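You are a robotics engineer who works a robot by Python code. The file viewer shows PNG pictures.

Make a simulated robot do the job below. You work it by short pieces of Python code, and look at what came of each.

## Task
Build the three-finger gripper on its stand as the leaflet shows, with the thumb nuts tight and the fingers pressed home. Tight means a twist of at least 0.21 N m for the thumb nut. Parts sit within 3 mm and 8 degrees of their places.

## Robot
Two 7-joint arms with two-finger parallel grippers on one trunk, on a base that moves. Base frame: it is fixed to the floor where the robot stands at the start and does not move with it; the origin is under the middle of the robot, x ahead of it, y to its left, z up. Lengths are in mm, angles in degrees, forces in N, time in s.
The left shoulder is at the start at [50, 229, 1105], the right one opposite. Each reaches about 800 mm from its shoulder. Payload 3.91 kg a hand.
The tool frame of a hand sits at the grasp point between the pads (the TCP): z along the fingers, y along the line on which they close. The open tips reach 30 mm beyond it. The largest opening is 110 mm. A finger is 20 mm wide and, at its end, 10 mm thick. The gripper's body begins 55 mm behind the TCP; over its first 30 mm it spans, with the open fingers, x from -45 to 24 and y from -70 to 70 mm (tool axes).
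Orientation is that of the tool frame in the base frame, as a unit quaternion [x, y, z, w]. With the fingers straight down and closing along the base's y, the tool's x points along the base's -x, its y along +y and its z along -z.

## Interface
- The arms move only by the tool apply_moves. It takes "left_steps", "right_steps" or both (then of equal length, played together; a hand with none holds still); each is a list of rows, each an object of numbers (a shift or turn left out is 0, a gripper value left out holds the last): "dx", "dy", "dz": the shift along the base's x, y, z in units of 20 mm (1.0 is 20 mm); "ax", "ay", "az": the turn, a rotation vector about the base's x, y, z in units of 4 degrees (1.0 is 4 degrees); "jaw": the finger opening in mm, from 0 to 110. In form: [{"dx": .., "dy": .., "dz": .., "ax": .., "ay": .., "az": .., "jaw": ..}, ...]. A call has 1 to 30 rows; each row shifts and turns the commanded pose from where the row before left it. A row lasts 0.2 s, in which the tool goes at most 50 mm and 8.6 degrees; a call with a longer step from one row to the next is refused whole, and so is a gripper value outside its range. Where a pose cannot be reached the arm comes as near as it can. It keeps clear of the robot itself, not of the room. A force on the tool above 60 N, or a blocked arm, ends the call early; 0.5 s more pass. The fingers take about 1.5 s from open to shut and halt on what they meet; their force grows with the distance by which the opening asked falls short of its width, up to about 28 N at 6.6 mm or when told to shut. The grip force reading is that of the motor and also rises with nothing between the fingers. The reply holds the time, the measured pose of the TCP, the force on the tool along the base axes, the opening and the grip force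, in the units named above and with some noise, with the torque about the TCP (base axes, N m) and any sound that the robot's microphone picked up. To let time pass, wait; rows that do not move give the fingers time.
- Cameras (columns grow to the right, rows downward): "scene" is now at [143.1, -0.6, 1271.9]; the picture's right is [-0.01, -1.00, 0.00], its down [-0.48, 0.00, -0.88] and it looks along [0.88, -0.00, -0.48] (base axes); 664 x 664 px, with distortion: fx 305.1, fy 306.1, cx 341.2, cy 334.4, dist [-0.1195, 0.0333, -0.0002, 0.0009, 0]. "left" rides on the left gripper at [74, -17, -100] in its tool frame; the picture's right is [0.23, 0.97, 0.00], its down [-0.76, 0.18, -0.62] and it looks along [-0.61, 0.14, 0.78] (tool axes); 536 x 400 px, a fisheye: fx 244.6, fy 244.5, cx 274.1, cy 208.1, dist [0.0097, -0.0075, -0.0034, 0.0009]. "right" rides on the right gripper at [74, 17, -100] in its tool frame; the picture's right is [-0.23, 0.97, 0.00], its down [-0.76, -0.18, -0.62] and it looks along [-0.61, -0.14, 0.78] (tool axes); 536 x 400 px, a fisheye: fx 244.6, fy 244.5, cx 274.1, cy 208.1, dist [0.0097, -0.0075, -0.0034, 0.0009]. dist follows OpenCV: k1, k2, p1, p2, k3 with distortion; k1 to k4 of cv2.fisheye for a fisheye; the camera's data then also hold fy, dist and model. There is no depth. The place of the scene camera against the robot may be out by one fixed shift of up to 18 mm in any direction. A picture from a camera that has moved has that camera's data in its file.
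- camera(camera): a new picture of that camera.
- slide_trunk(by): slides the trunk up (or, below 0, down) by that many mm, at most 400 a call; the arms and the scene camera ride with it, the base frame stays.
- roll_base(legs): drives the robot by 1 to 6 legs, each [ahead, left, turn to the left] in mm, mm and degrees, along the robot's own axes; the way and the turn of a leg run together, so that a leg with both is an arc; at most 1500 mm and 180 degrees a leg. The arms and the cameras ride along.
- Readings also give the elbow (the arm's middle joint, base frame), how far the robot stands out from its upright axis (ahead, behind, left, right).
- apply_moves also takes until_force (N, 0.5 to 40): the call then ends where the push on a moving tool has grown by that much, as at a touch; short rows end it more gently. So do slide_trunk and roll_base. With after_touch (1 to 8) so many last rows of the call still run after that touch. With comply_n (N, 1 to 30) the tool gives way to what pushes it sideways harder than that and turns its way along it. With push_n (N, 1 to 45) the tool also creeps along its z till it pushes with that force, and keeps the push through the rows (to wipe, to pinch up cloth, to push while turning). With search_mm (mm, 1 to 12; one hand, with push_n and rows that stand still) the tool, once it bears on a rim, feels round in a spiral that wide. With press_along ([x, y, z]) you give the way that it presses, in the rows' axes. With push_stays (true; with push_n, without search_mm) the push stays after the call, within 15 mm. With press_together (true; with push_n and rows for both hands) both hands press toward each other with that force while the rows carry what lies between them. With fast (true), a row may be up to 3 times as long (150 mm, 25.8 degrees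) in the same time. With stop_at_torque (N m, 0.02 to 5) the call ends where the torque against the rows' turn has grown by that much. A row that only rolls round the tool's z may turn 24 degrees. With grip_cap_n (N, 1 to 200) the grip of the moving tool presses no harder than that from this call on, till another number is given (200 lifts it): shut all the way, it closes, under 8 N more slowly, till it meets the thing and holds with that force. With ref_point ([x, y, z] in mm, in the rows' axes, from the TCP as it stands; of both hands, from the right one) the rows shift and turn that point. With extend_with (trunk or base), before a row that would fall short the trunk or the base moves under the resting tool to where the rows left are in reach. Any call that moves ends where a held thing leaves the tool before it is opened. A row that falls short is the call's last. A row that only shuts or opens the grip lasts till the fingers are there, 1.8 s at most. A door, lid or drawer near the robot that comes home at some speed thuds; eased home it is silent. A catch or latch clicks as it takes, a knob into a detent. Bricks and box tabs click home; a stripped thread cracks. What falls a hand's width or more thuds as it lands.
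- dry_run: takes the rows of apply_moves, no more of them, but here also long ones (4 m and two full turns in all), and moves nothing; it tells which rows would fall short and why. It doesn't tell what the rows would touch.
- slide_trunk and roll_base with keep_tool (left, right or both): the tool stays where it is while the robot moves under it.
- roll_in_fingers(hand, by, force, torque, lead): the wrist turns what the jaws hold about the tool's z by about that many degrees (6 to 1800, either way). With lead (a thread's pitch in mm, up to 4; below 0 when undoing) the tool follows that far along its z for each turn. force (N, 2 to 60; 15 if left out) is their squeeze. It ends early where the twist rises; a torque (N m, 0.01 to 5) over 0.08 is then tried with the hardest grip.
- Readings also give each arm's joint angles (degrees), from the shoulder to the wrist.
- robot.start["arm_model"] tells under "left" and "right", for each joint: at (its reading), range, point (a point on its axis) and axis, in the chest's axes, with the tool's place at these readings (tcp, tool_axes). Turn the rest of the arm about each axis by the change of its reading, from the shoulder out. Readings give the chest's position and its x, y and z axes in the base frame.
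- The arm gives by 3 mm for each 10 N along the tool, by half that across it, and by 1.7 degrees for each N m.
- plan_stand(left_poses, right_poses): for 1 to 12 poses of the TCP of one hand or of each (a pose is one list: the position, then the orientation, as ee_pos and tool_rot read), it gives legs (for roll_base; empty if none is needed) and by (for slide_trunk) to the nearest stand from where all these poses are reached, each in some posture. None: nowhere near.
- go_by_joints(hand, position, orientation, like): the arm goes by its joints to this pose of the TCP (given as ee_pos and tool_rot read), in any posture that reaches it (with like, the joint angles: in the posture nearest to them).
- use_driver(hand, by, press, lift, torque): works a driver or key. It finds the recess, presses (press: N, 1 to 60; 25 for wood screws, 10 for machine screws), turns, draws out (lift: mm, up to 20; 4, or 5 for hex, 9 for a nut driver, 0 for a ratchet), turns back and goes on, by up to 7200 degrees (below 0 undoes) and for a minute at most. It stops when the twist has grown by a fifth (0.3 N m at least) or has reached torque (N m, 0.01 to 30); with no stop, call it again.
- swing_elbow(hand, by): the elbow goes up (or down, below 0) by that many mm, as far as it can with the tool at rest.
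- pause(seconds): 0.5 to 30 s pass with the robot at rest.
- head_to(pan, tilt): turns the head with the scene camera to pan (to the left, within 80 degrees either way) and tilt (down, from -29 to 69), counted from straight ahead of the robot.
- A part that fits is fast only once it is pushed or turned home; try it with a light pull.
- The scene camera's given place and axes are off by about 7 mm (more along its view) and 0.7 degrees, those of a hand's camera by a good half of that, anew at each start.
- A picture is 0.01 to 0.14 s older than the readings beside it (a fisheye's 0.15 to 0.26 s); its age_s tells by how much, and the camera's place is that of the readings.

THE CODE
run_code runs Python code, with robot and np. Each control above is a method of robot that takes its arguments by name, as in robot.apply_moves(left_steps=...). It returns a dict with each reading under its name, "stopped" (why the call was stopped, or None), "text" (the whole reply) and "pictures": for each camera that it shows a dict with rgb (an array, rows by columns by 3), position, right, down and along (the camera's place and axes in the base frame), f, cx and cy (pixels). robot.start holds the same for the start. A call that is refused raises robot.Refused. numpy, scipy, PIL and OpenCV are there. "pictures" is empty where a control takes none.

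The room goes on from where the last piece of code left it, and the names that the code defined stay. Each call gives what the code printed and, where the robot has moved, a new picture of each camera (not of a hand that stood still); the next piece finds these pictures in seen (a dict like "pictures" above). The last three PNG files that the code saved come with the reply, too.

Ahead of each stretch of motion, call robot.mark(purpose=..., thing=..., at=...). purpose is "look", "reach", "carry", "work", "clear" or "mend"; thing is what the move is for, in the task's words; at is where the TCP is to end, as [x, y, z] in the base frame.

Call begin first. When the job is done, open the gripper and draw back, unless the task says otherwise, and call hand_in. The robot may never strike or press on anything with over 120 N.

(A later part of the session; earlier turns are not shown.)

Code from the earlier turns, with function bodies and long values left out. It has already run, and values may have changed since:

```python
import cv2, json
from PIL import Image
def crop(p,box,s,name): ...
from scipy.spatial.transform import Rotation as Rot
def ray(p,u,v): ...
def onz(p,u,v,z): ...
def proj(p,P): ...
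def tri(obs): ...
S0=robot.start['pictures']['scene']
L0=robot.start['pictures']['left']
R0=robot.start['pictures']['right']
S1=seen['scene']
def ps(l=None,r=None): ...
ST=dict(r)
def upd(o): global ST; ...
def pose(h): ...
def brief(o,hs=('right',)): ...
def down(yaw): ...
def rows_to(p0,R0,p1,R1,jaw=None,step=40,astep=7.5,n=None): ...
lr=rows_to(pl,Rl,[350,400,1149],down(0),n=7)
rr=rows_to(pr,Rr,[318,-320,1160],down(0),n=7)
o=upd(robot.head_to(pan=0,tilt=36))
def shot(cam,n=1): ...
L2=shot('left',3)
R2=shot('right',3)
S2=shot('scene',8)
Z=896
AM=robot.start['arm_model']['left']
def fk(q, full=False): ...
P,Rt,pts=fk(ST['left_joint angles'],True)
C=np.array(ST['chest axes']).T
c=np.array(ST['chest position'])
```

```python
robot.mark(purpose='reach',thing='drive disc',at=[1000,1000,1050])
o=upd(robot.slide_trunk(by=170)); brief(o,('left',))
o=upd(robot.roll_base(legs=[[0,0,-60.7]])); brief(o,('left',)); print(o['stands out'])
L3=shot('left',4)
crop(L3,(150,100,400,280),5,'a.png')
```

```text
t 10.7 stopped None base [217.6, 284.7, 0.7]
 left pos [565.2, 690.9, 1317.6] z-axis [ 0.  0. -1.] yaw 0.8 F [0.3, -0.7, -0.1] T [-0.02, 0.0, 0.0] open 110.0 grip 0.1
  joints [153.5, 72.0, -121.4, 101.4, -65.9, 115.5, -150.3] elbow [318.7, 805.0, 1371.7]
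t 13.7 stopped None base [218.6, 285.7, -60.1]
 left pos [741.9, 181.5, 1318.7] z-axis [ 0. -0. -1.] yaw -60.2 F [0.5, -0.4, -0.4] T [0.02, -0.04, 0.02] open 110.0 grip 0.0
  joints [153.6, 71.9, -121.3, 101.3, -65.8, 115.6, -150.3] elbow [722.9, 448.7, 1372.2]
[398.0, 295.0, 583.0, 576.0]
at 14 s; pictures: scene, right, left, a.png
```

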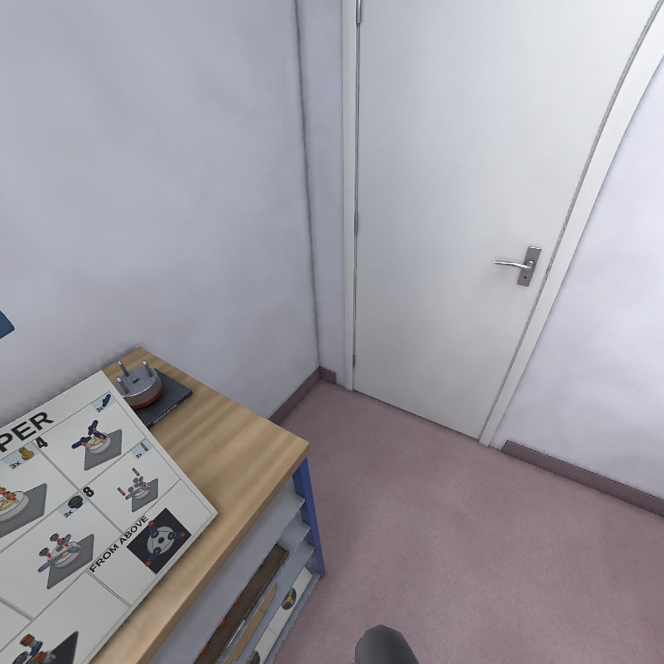

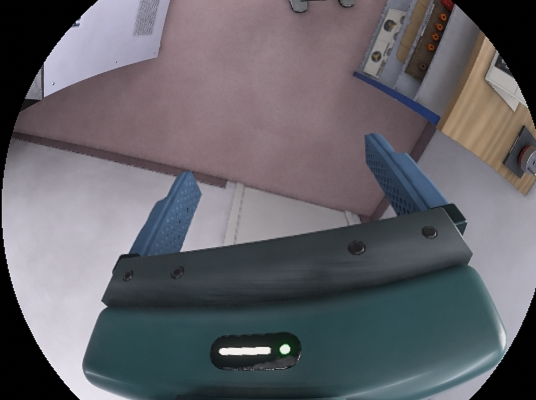

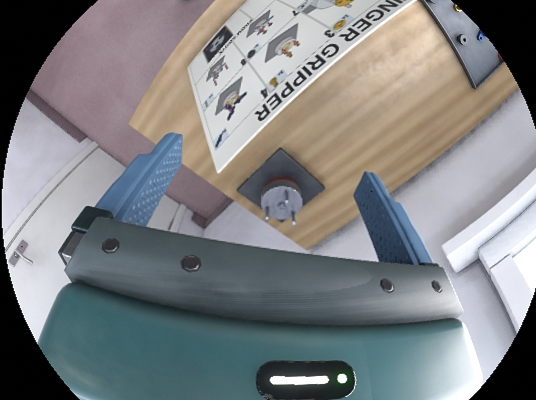

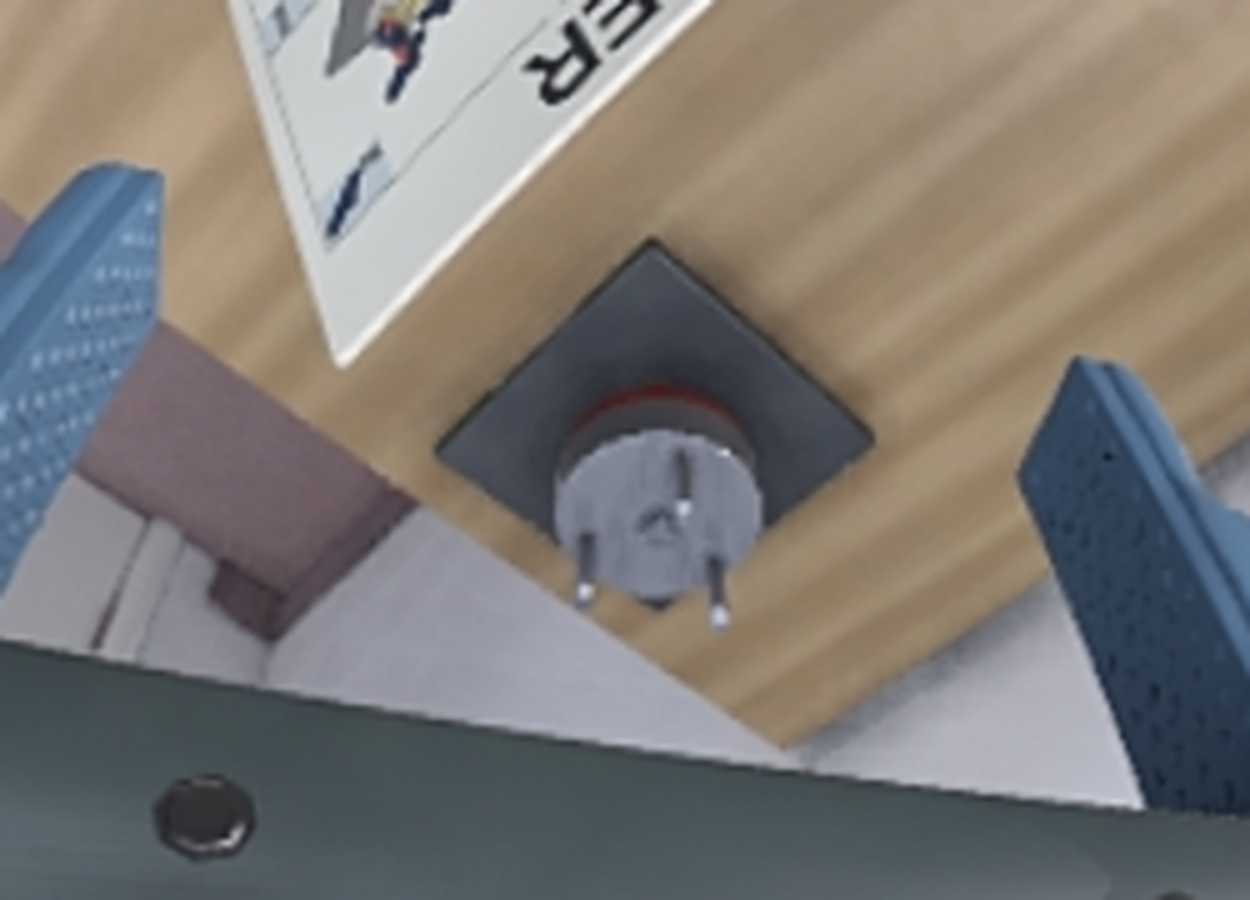

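```python
R3=shot('right',2);S3=shot('scene',3)
f=lambda x,y:(150+x/5-.5,100+y/5-.5)
g=lambda x,y:(x/3-.5,220+y/3-.5)
print('stud FL top',tri([(L3,*f(683,510)),(S0,*g(992,178))]))
print('stud FR top',tri([(L3,*f(584,598)),(S0,*g(1061,178))]))
print('stud B top',tri([(L3,*f(720,622)),(S0,*g(1026,160))]))
print('ctr',tri([(L3,*f(658,522)),(S0,*g(1026,214))]))
for c_ in [(652,243),(438,452),(875,438)]: print(onz(L3,*f(*c_),902))
print('cab',onz(R3,157,57,0),onz(R3,45,97,0),onz(R3,15,110,0),onz(R3,168,5,0))
print('leafTR',tri([(S0,298,238),(S2,506,221),(L3,*f(342,366)),(S3,102,371)]))
crop(R3,(0,0,260,160),4,'a.png')
```

```text
stud FL top (array([ 917.2 ,   25.73, 1010.39]), [array([-0.3,  0.6]), array([-0.5,  0.3])])
stud FR top (array([ 918.39,  -36.54, 1010.9 ]), [array([ 0. , -0.1]), array([ 0.1, -0.1])])
stud B top (array([ 973.32,   -6.  , 1010.04]), [array([ 0.1, -0.1]), array([ 0.1, -0.1])])
ctr (array([935.08,  -5.6 , 970.72]), [array([ 0., -0.]), array([-0., -0.])])
[858.69  72.07 902.  ]
[858.82 -86.81 902.  ]
[1016.58   72.81  902.  ]
cab [-567.77 -283.14    0.  ] [-1593.25  -619.99     0.  ] [-2104.76  -753.9      0.  ] [-564.85   41.18    0.  ]
leafTR (array([ 739.4 ,   78.82, 1152.9 ]), [array([0.3, 0.4]), array([3.4, 3.7]), array([ 1.2, -3.6]), array([-4.4, -4.3])])
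at 14 s; pictures: a.png
```

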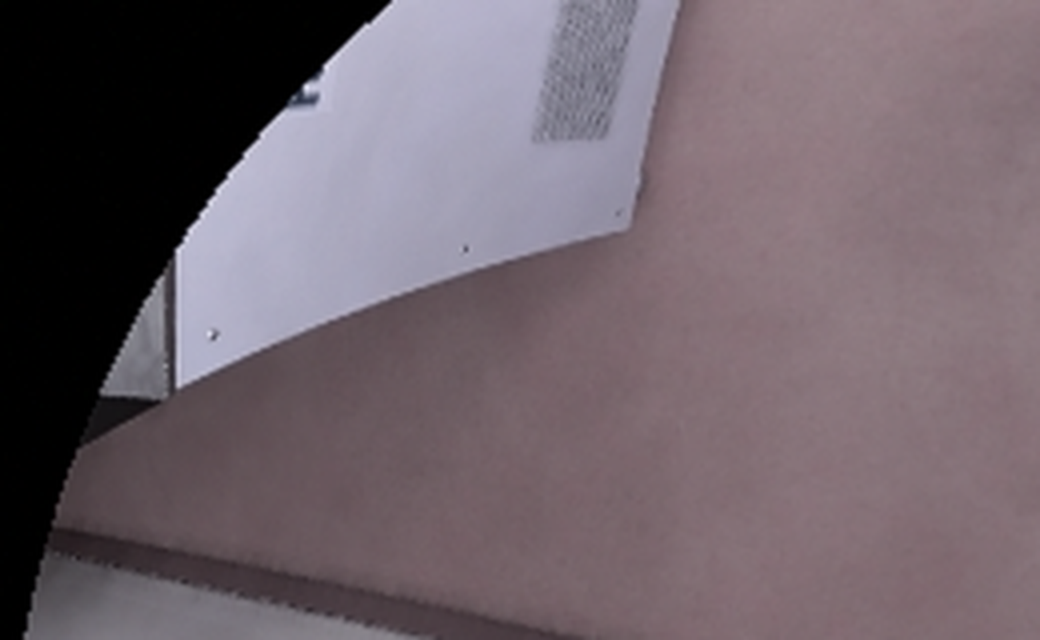

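```python
from scipy.spatial.transform import Slerp
H='left'
def base_to(x,y,h=-60.0,**kw):
    bx,by,bh=ST['robot x, y, heading']
    a=np.radians(bh);dx,dy=x-bx,y-by
    t=h-bh
    if abs(t)<1.5: t=0.0
    leg=[float(dx*np.cos(a)+dy*np.sin(a)),float(-dx*np.sin(a)+dy*np.cos(a)),float(t)]
    o=upd(robot.roll_base(legs=[leg],**kw)); brief(o,('left',)); return o
def path_rows(wps,jaw=None,v=40,w=7.5,start=None,smooth=True):
    # wps: list of (pos, Rot or None); eased, corners rounded
    p0,R0=pose(H) if start is None else start
    P=[p0];Rs=[R0]
    for p,R in wps:
        P.append(np.array(p,float));Rs.append(Rs[-1] if R is None else R)
    T=[0.]
    for i in range(1,len(P)):
        T.append(T[-1]+max(np.linalg.norm(P[i]-P[i-1])/v,np.degrees((Rs[i]*Rs[i-1].inv()).magnitude())/w,1e-3))
    tot=T[-1]
    n=int(np.ceil(tot))
    if smooth and n>=2:
        wts=np.array([.45]+[1.]*max(int(np.ceil(tot-.9)),0)+[.45])
    else: wts=np.ones(max(n,1))
    s=np.concatenate([[0],np.cumsum(wts)])/wts.sum()*tot
    s=np.clip(s,0,tot)
    P=np.array(P);sl=Slerp(T,Rot.concatenate(Rs))
    pp=np.stack([np.interp(s,T,P[:,k]) for k in range(3)],1);RR=sl(s)
    rows=[]
    for i in range(1,len(s)):
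        d=(pp[i]-pp[i-1])/20;a=(RR[i]*RR[i-1].inv()).as_rotvec(degrees=True)/4
        row=dict(dx=float(d[0]),dy=float(d[1]),dz=float(d[2]),ax=float(a[0]),ay=float(a[1]),az=float(a[2]))
        if jaw is not None: row['jaw']=float(jaw)
        rows.append(row)
    return rows
def mv(wps,jaw=None,v=40,w=7.5,check=True,extra=None,**kw):
    rows=path_rows(wps,jaw,v,w)
    if extra: rows+=extra
    assert len(rows)<=30,len(rows)
    if check:
        t=robot.dry_run(left_steps=rows)['text']
        if not t.startswith('every row is in reach'):
            print('DRY:',t); raise RuntimeError('not in reach')
    o=upd(robot.apply_moves(left_steps=rows,**kw)); brief(o,('left',)); return o
PICS={}
def look(name,n=4,cam='left'):
    import time
    p=shot(cam,n)
    p['ee']=np.array(ST['left_ee_pos']);p['q']=np.array(ST['left_tool_rot']);p['jaw']=ST['left_opening']
    PICS[name]=p; return p
o=robot.camera(camera='left'); print(o.keys())
robot.mark(purpose='reach',thing='drive disc',at=[1000,1000,1050])
base_to(228,880)
mv([([870,840,1150],down(-10))],jaw=80)
L4=look('tray0',6)
crop(L4,(0,0,536,270),3,'a.png')
```

```text
dict_keys(['stopped', 'text', 'taken', 'pictures'])
t 17.4 stopped None base [222.0, 887.0, -59.9]
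 left pos [745.8, 783.1, 1318.6] z-axis [ 0.  0. -1.] yaw -59.8 F [0.4, 0.8, -0.1] T [0.0, 0.02, 0.01] open 110.0 grip 0.1
  joints [153.6, 71.9, -121.3, 101.3, -65.8, 115.5, -150.3] elbow [727.0, 1051.4, 1369.7]
t 19.5 stopped None base [222.0, 887.3, -59.9]
 left pos [869.2, 839.3, 1150.0] z-axis [ 0.  0. -1.] yaw -10.0 F [0.1, -0.3, -0.2] T [-0.02, 0.01, 0.0] open 80.1 grip 0.1
  joints [139.4, 90.1, -127.8, 94.6, -89.3, 101.7, -125.6] elbow [720.7, 1093.0, 1276.7]
  > left joints allow a turn about the tool's z of: [40.0, -290.0]
at 20 s; pictures: scene, right, left, a.png
```

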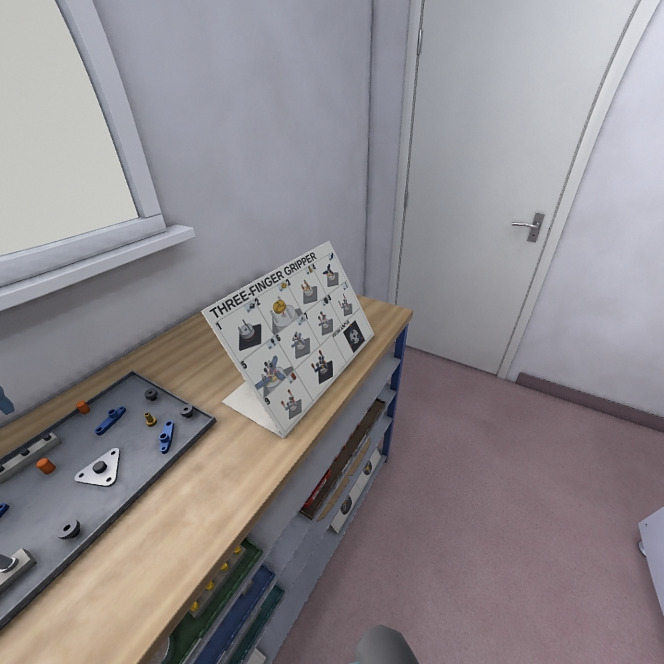

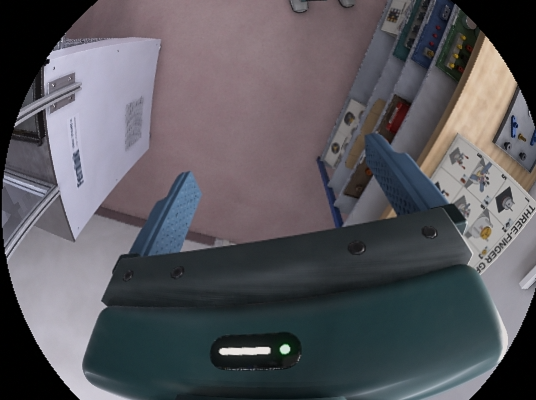

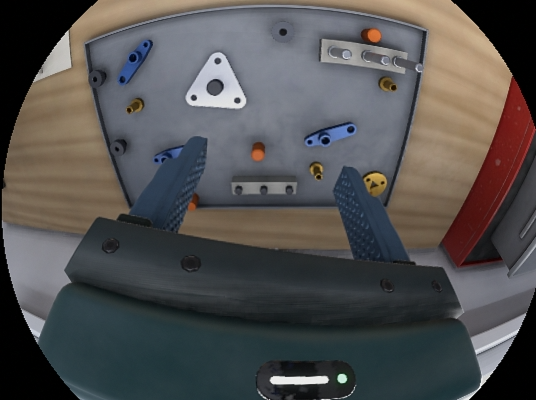

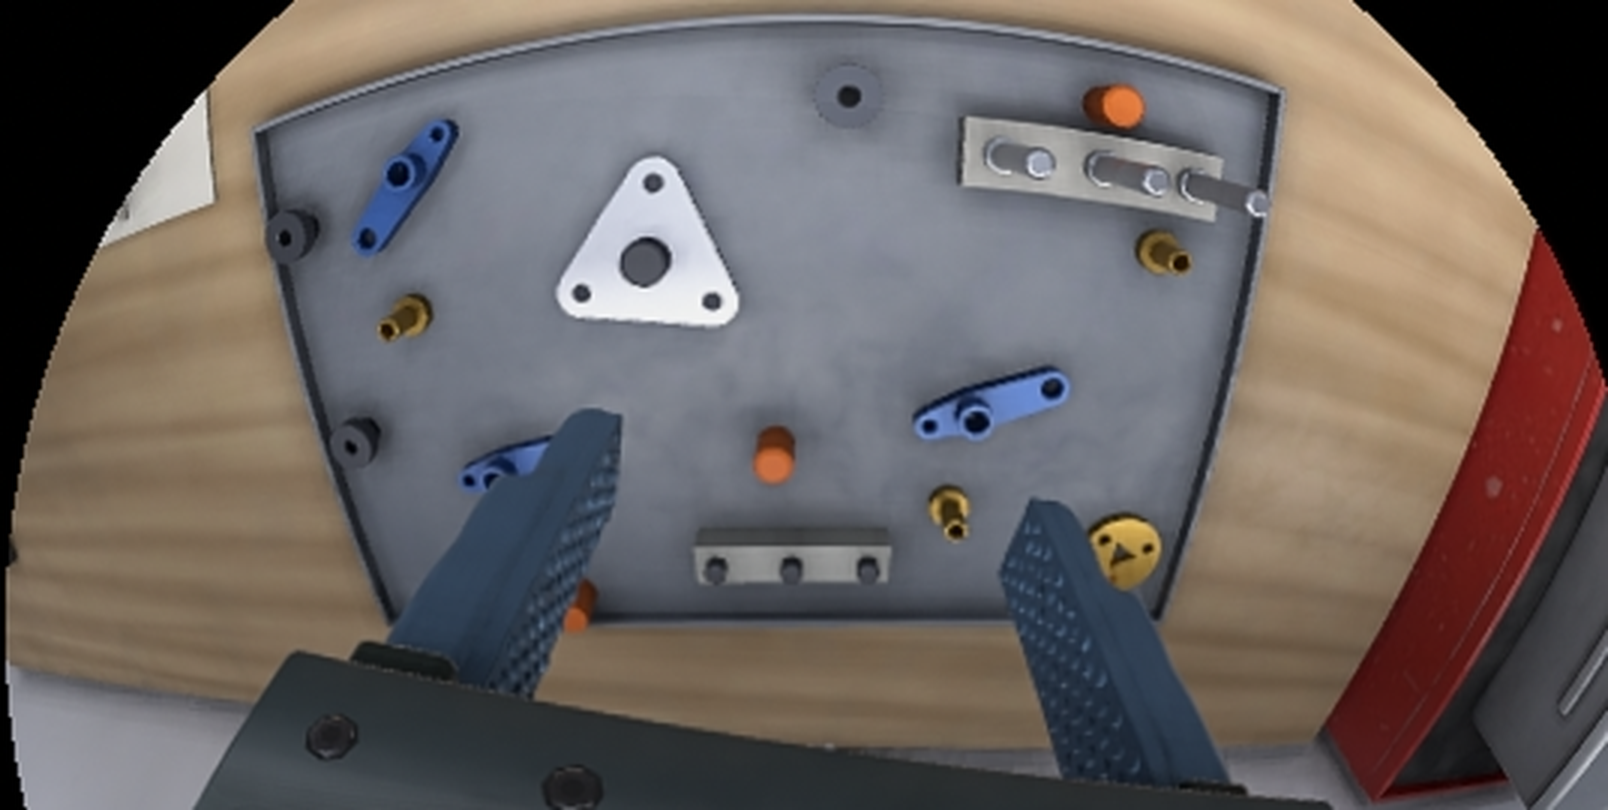

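```python
def camR(p): return np.stack([p['right'],p['down'],p['along']],1)
def rel(p,ee,q):
    R=Rot.from_quat(q).as_matrix()
    return R.T@(p['position']-ee), np.round(R.T@camR(p),4)
print(rel(L0,np.array(robot.start['left_ee_pos']),robot.start['left_tool_rot']))
print(rel(L4,L4['ee'],L4['q']))
for i in range(5):
    o=robot.camera(camera='left');p=o['pictures']['left'];print(np.round(p['position'],2),list(p['along']),p['age_s'])
print(o['text'],o['taken'])
def ortho(p,cx,cy,z,half,res=0.25,name=None,grid=10,hy=None,marks=None):
    # top view: up = +x, left = +y
    hy=half if hy is None else hy
    xs=cx+half-np.arange(int(2*half/res))*res; ys=cy+hy-np.arange(int(2*hy/res))*res
    X,Y=np.meshgrid(xs,ys,indexing='ij')
    uv=proj(p,np.stack([X.ravel(),Y.ravel(),np.full(X.size,z)],1)).astype(np.float32)
    im=cv2.remap(p['rgb'],uv[:,0].reshape(X.shape),uv[:,1].reshape(X.shape),cv2.INTER_CUBIC)
    if grid:
        for x in np.arange(np.ceil((cx-half)/grid)*grid,cx+half,grid):
            r_=int(round((cx+half-x)/res)); cv2.line(im,(0,r_),(8,r_),(255,0,0),1); cv2.putText(im,'%d'%x,(10,r_+4),0,.4,(255,0,0),1)
        for y in np.arange(np.ceil((cy-hy)/grid)*grid,cy+hy,grid):
            c_=int(round((cy+hy-y)/res)); cv2.line(im,(c_,0),(c_,8),(255,0,0),1); cv2.putText(im,'%d'%y,(c_-12,20),0,.4,(255,0,0),1)
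    if marks:
        for m in marks:
            c_=(int(round((cy+hy-m[1])/res*16)),int(round((cx+half-m[0])/res*16)))
            cv2.circle(im,c_,int(m[2]/res*16),(0,255,0),1,cv2.LINE_AA,4)
    if name: Image.fromarray(im).save(name)
    return im
S4=shot('scene',3)
h=lambda x,y:(x/3-.5,y/3-.5)
print('cover knob',tri([(L4,*h(645,262)),(S4,99,466),(S2,128,327.5)]))
print('tray corner FR',tri([(L4,*h(255,130)),(S4,215,419),(L2,169.5,187.5)]))
print('lever hub',tri([(L4,*h(398,175)),(S4,163,436),(L2,218,223)]))
_=ortho(L4,905,810,897,190,0.4,'a.png',grid=50,hy=300)
```

```text
(array([ 74.76, -15.2 , -99.5 ]), array([[ 0.22, -0.76, -0.61],
       [ 0.97,  0.18,  0.14],
       [ 0.  , -0.62,  0.78]]))
(array([  74.53,  -17.1 , -100.19]), array([[ 0.23, -0.76, -0.61],
       [ 0.97,  0.18,  0.14],
       [ 0.  , -0.62,  0.78]]))
[ 792.6  835.  1250. ] [np.float64(0.6229), np.float64(0.036), np.float64(-0.7815)] 0.235
[ 792.6  835.  1250. ] [np.float64(0.6229), np.float64(0.036), np.float64(-0.7815)] 0.235
[ 792.6  835.  1250. ] [np.float64(0.6229), np.float64(0.036), np.float64(-0.7815)] 0.235
[ 792.6  835.  1250. ] [np.float64(0.6229), np.float64(0.036), np.float64(-0.7815)] 0.235
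[ 792.6  835.  1250. ] [np.float64(0.6229), np.float64(0.036), np.float64(-0.7815)] 0.235
taken 
cover knob (array([856.2 , 753.72, 900.4 ]), [array([-0.9, -0.4]), array([-2.6, -1.9]), array([-0.2,  2.7])])
tray corner FR (array([752.34, 541.61, 899.04]), [array([ 3.6, -2.2]), array([-2.9, -3.8]), array([-1.6, -3.8])])
lever hub (array([797.84, 640.77, 915.66]), [array([ 2.5, -1.8]), array([-3.8, -3.2]), array([-1.7, -4.4])])
at 20 s; pictures: a.png
```

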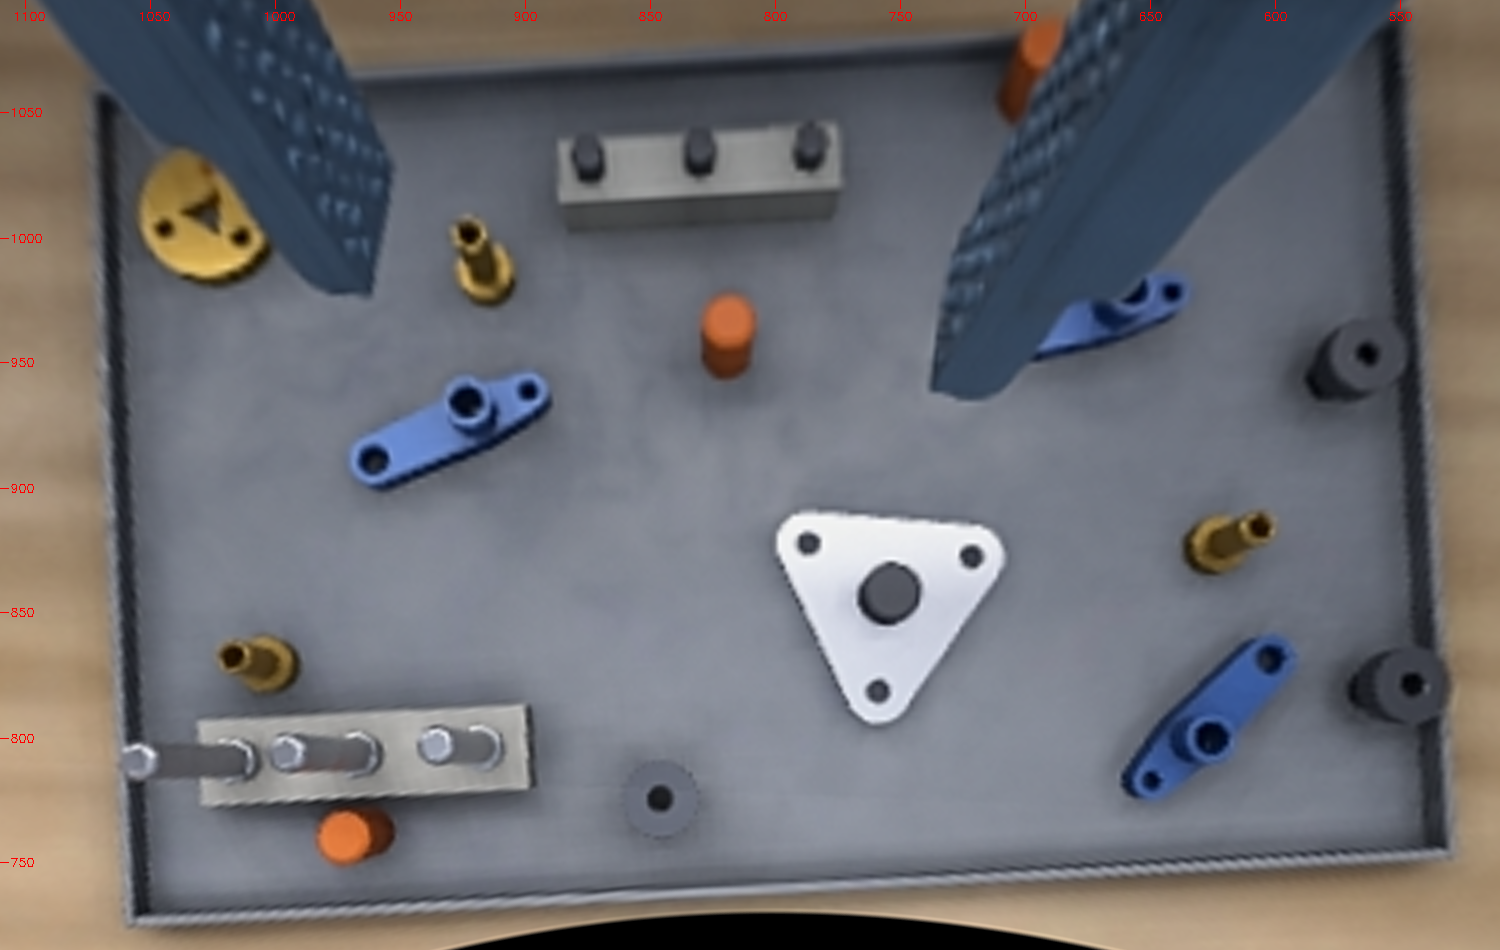

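```python
print('sill',tri([(S0,268,203),(S2,368,158),(S4,193,227)]))
a=robot.camera(camera='left')['pictures']['left']['rgb'].astype(float);b=robot.camera(camera='left')['pictures']['left']['rgb'].astype(float)
print('frame diff',np.std((a-b)[50:200,150:400]))
PAIRS=[]
_upd0=upd
def upd(o):
    _upd0(o)
    if 'left' in o.get('pictures',{}) and 'left_ee_pos' in o:
        PAIRS.append((o['pictures']['left'],np.array(o['left_ee_pos']),np.array(o['left_tool_rot'])))
    return o
robot.mark(purpose='reach',thing='drive disc',at=[1007,1026,925])
o=mv([([1003,1020,985],down(87))],jaw=66)
print(o['pictures'].keys())
P1=look('disc1',6)
crop(P1,(0,0,536,270),3,'a.png')
```

```text
sill (array([1115.27,  225.46, 1183.9 ]), [array([-3.5,  0.6]), array([5.5, 2.9]), array([-2. , -2.3])])
frame diff 3.594868334995811
t 23.0 stopped None base [222.0, 887.3, -59.9]
 left pos [1003.7, 1020.3, 984.2] z-axis [ 0.01 -0.   -1.  ] yaw 87.1 F [-0.2, 0.3, 0.2] T [-0.01, 0.0, 0.02] open 65.9 grip 0.1
  joints [114.7, 88.7, -141.1, 50.1, -72.1, 70.1, -75.0] elbow [728.6, 1088.4, 1270.1]
  > left joints allow a turn about the tool's z of: [90.0, -240.0]
dict_keys([])
at 23 s; pictures: scene, left, a.png
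```

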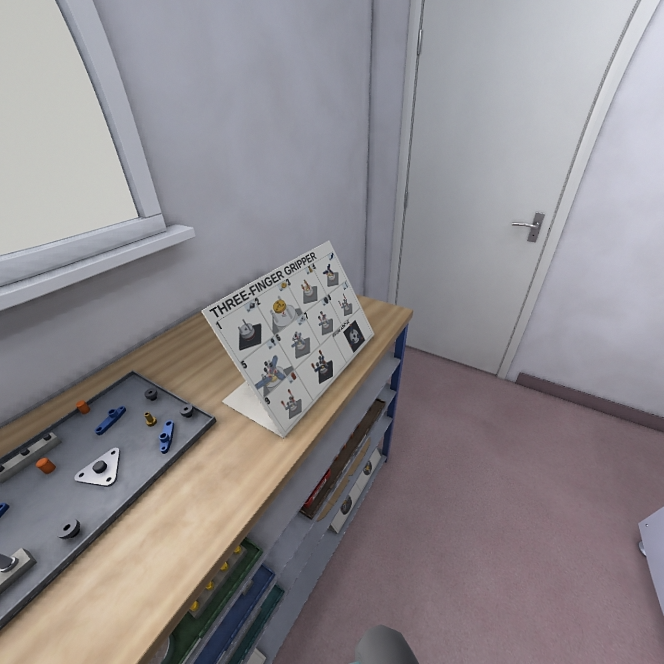

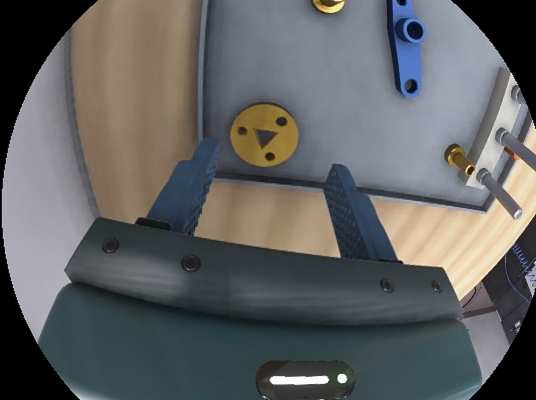

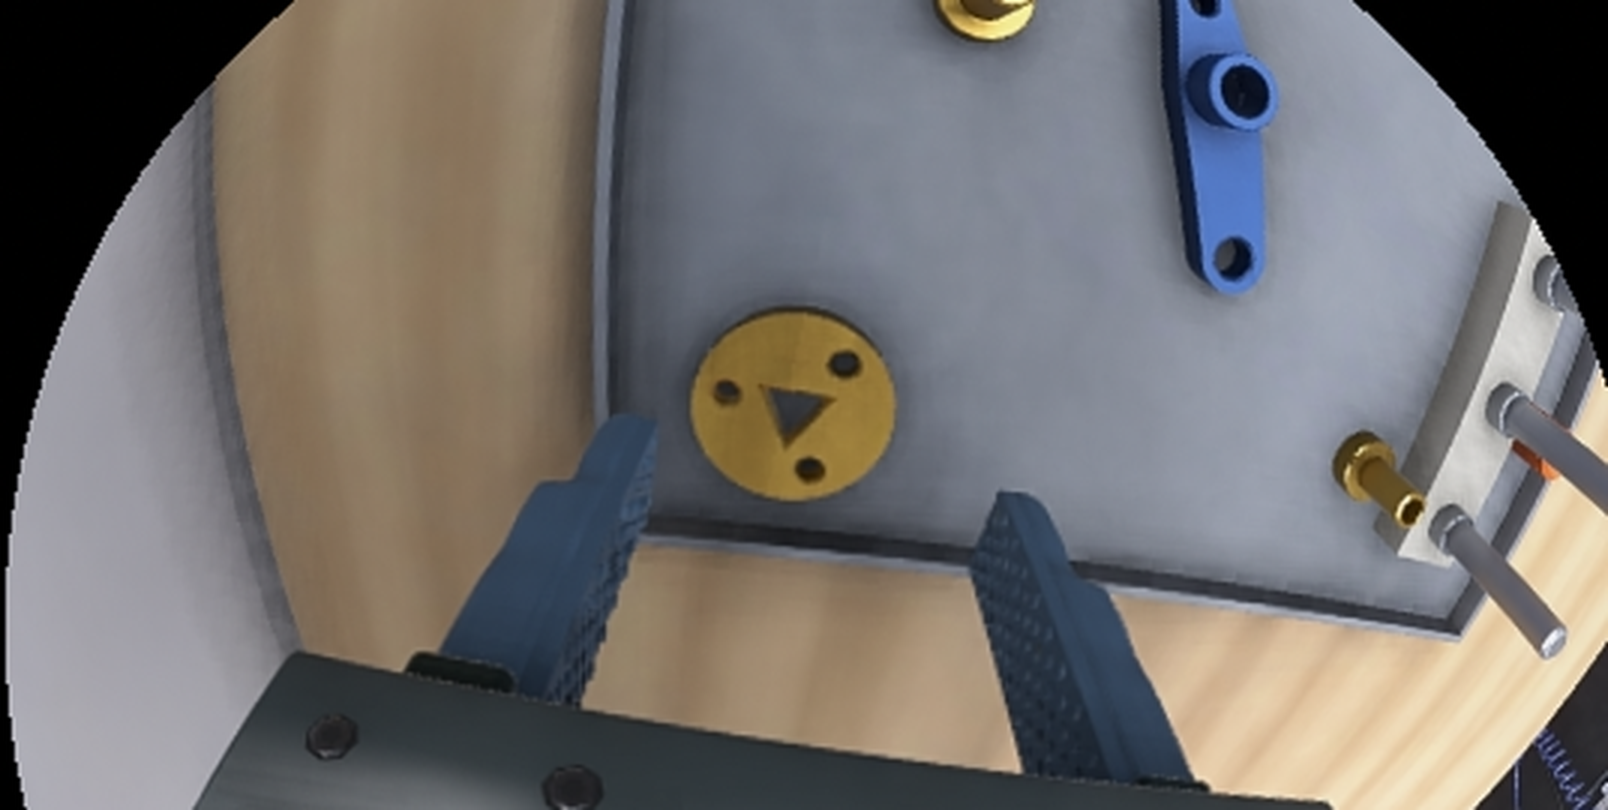

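```python
def zoom(p,u,v,half,s,marks=None,hv=None,gamma=1.0):
    hv=half if hv is None else hv
    u0,v0=int(round(u-half)),int(round(v-hv))
    M=np.array([[s,0,(-u0+.5)*s-.5],[0,s,(-v0+.5)*s-.5]])
    im=cv2.warpAffine(p['rgb'],M,(int(2*half*s),int(2*hv*s)),flags=cv2.INTER_CUBIC)
    if gamma!=1: im=(255*(im/255.)**gamma).astype(np.uint8)
    im=np.ascontiguousarray(im)
    st=5 if half<=30 else (10 if half<=70 else 20)
    for a in range(u0,u0+int(2*half)):
        if a%st==0:
            x=int((a-u0+.5)*s); cv2.line(im,(x,0),(x,7),(255,0,0),1); cv2.putText(im,str(a),(x-12,19),0,.38,(255,0,0),1)
    for a in range(v0,v0+int(2*hv)):
        if a%st==0:
            y=int((a-v0+.5)*s); cv2.line(im,(0,y),(7,y),(255,0,0),1); cv2.putText(im,str(a),(9,y+4),0,.38,(255,0,0),1)
    if marks is not None:
        for m in np.atleast_2d(marks):
            cv2.circle(im,(int(((m[0]-u0+.5)*s-.5)*16),int(((m[1]-v0+.5)*s-.5)*16)),20,(0,255,0),-1,cv2.LINE_AA,4)
    return im
def save(ims,name,cols=None):
    cols=cols or len(ims)
    hh=max(i.shape[0] for i in ims);ww=max(i.shape[1] for i in ims)
    rows=int(np.ceil(len(ims)/cols));out=np.zeros((rows*hh,cols*ww,3),np.uint8)
    for k,i in enumerate(ims): out[(k//cols)*hh:(k//cols)*hh+i.shape[0],(k%cols)*ww:(k%cols)*ww+i.shape[1]]=i
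    Image.fromarray(out).save(name)
def toolpts(p,pts):
    # nominal tool frame from camera pose
    Rt=camR(p)@MR.T; t=p['position']-Rt@MP
    return (Rt@np.atleast_2d(pts).T).T+t
al=np.array([-74,17,100.]);
MP=np.array([74,-17,-100.])
rr_=[rel(p,p['ee'],p['q']) for p in (L4,P1)]+[rel(L0,np.array(robot.start['left_ee_pos']),robot.start['left_tool_rot'])]
for a,b in rr_: print(a,b.tolist())
MR=Rot.from_matrix(np.array([b for a,b in rr_])).mean().as_matrix()
ims=[]
for p,j in ((L3,110),(L4,80),(P1,66)):
    for sg in (-1,1):
        uv=proj(p,toolpts(p,[[x,sg*j/2,z] for x in (-10,10) for z in (30,20,10)]))
        ims.append(zoom(p,uv[:,0].mean(),uv[:,1].mean()-5,32,8,uv,gamma=.7))
save([ims[i] for i in (0,2,4,1,3,5)],'a.png',3)
_=ortho(P1,1005,1025,902,45,0.1,'b.png')
```

```text
[  74.53  -17.1  -100.19] [[0.2274, -0.7624, -0.6059], [0.9737, 0.179, 0.1402], [0.0015, -0.6219, 0.7831]]
[ 73.15 -16.81 -99.22] [[0.2273, -0.7617, -0.6068], [0.9738, 0.1774, 0.1422], [-0.0007, -0.6232, 0.7821]]
[ 74.76 -15.2  -99.5 ] [[0.2249, -0.762, -0.6073], [0.9744, 0.1771, 0.1387], [0.0019, -0.6229, 0.7823]]
at 23 s; pictures: a.png, b.png
```

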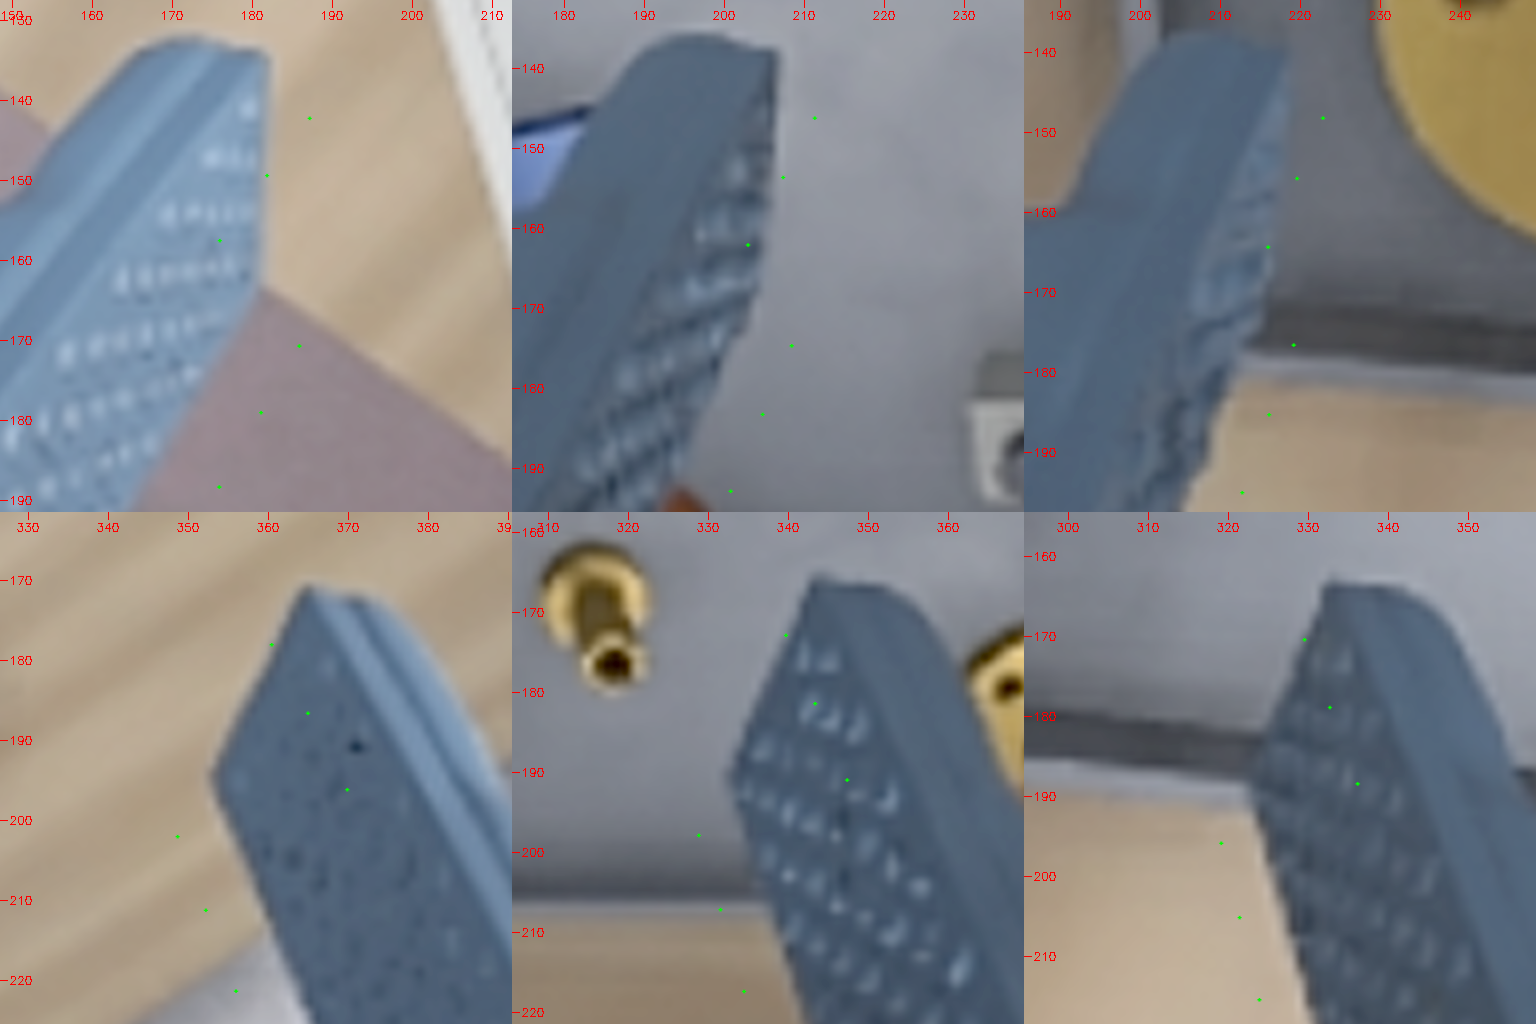

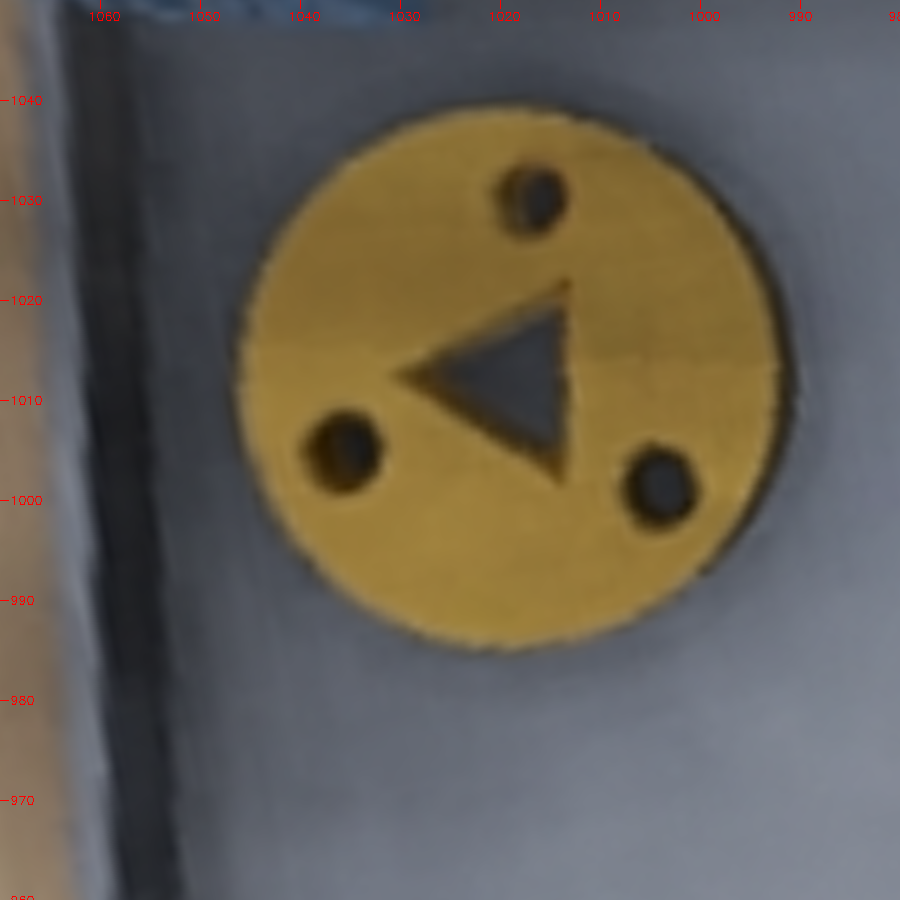

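```python
from scipy.optimize import least_squares
from scipy.ndimage import map_coordinates, gaussian_filter
CAL=np.zeros(6)   # camera-frame rotation (deg) and tool-frame shift (mm)
def tool_of(p):
    g=p.get('raw',p)
    Rt=Rot.from_matrix(camR(g)).as_matrix()@MR.T; return g['position']-Rt@MP,Rt
def cal(p,c=None):
    c=CAL if c is None else c
    g=p.get('raw',p)
    t,Rt=tool_of(g)
    Rc=Rt@MR@Rot.from_rotvec(c[:3],degrees=True).as_matrix()
    q=dict(g);q['raw']=g;q['position']=t+Rt@(MP+c[3:6]);q['right'],q['down'],q['along']=Rc.T
    return q
def samp(p,P,img=None):
    uv=proj(p,P.reshape(-1,3))
    img=p['rgb'].astype(float) if img is None else img
    return np.stack([map_coordinates(img[...,k],[uv[:,1],uv[:,0]],order=3,mode='nearest') for k in range(3)],-1).reshape(P.shape)
def circ(p,c,r,win=1.5,arc=(0,360),pol=0,fixr=False,it=2,n=48,verbose=False):
    # fit a level circle at height c[2]; pol +1: brighter outside, -1: darker outside, 0: any colour edge
    c=np.array(c,float);img=p['rgb'].astype(float)
    for k in range(it):
        a=np.radians(np.linspace(arc[0],arc[1],n,endpoint=False));rs=np.linspace(max(r-win,.3),r+win,41)
        P=c+np.stack([np.cos(a)[:,None]*rs,np.sin(a)[:,None]*rs,0*a[:,None]*rs],-1)
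        I=samp(p,P,img);G=np.gradient(I,axis=1)
        g=np.linalg.norm(G,axis=2) if pol==0 else pol*G.sum(2)
        j=g[:,1:-1].argmax(1)+1;w=g[np.arange(n),j];ok=(j>1)&(j<39)&(w>0.15*np.median(w))
        E=c[:2]+np.stack([np.cos(a),np.sin(a)],1)*rs[j][:,None];E=E[ok]
        fr=lambda x:np.hypot(*(E-x[:2]).T)-(r if fixr else x[2])
        s=least_squares(fr,[c[0],c[1],r],loss='cauchy',f_scale=.15)
        c[:2]=s.x[:2];r=r if fixr else s.x[2];win=max(win*.6,.9)
    res=np.abs(fr(s.x))
    return c,r,float(np.median(res)),int(ok.sum())
def showc(p,c,r,half=None,res=None):
    half=half or r*1.5+4
    return ortho(p,c[0],c[1],c[2],half,res or half/150,grid=0,marks=[(c[0],c[1],r)])
ims=[];OBS={}
def feat(name,pn,u,v,z,r,**kw):
    p=PICS[pn];c,r,e,n=circ(p,onz(p,u,v,z),r,**kw);uv=proj(p,c)[0]
    OBS.setdefault(name,{})[pn]=uv;ims.append(showc(p,c,r));print(name,pn,c,round(r,2),round(e,2),n,uv)
feat('disc','disc1',264,134,902,27,win=2.5,pol=-1)
feat('disc','tray0',373.5,184,902,27,win=3,pol=-1,arc=(40,250))
feat('dh1','disc1',*h(844,362),902,4,pol=1);feat('dh1','tray0',*h(1104,540),902,4,pol=1)
feat('dh2','disc1',*h(809,468),902,4,pol=1);feat('dh2','tray0',*h(1148,549),902,4,pol=1)
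feat('l1h','disc1',*h(1232,258),904,5,pol=1);feat('l1h','tray0',*h(1052,387),904,5,pol=1)
feat('l1hub','disc1',*h(1245,93),916,6,pol=1);feat('l1hub','tray0',*h(976,422),916,6,pol=1)
feat('b2','disc1',*h(1410,509),925,3.5,pol=1);feat('b2','tray0',*h(1180,261),925,3.5,pol=1)
save(ims,'a.png',4)
for k,o_ in OBS.items(): print(k,tri([(PICS[n],*uv) for n,uv in o_.items()]))
```

```text
disc disc1 [1012.2  1019.21  902.  ] 26.82 0.13 48 [263.79 136.6 ]
disc tray0 [1007.62 1025.25  902.  ] 25.96 0.11 46 [373.21 184.98]
dh1 disc1 [1001.27 1003.93  902.  ] 3.9 0.12 47 [281.11 120.98]
dh1 tray0 [ 997.44 1011.23  902.  ] 3.74 0.1 44 [367.68 179.61]
dh2 disc1 [1004.76 1035.83  902.  ] 4.09 0.12 48 [269.55 156.44]
dh2 tray0 [1000.58 1041.34  902.  ] 3.39 0.09 48 [382.14 182.35]
l1h disc1 [909.38 948.62 904.  ] 5.79 0.15 46 [410.39  85.74]
l1h tray0 [908.65 958.27 904.  ] 5.89 0.12 48 [350.36 129.08]
l1hub disc1 [926.41 907.08 916.  ] 6.8 0.07 48 [414.67  30.14]
l1hub tray0 [926.57 918.59 916.  ] 6.09 0.15 48 [325.05 140.27]
b2 disc1 [825.16 993.71 925.  ] 4.43 0.13 43 [470.03 169.98]
b2 tray0 [ 829.45 1002.61  925.  ] 4.0 0.19 48 [393.21  87.28]
disc (array([1011.4 , 1025.05,  895.81]), [array([0.2, 3.8]), array([-1.7, -0.2])])
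dh1 (array([ 999.9 , 1008.95,  898.33]), [array([0.4, 4.7]), array([-2.1, -0. ])])
dh2 (array([1003.94, 1041.85,  895.81]), [array([-0.1,  3.1]), array([-1.4, -0.3])])
l1h (array([908.94, 952.74, 906.78]), [array([0.5, 5.7]), array([-3. ,  0.4])])
l1hub (array([926.76, 912.73, 921.15]), [array([1.3, 6.9]), array([-3.3,  1.1])])
b2 (array([829.19, 995.78, 930.36]), [array([-0.3,  4. ]), array([-2.6, -0.3])])
at 23 s; pictures: a.png
```

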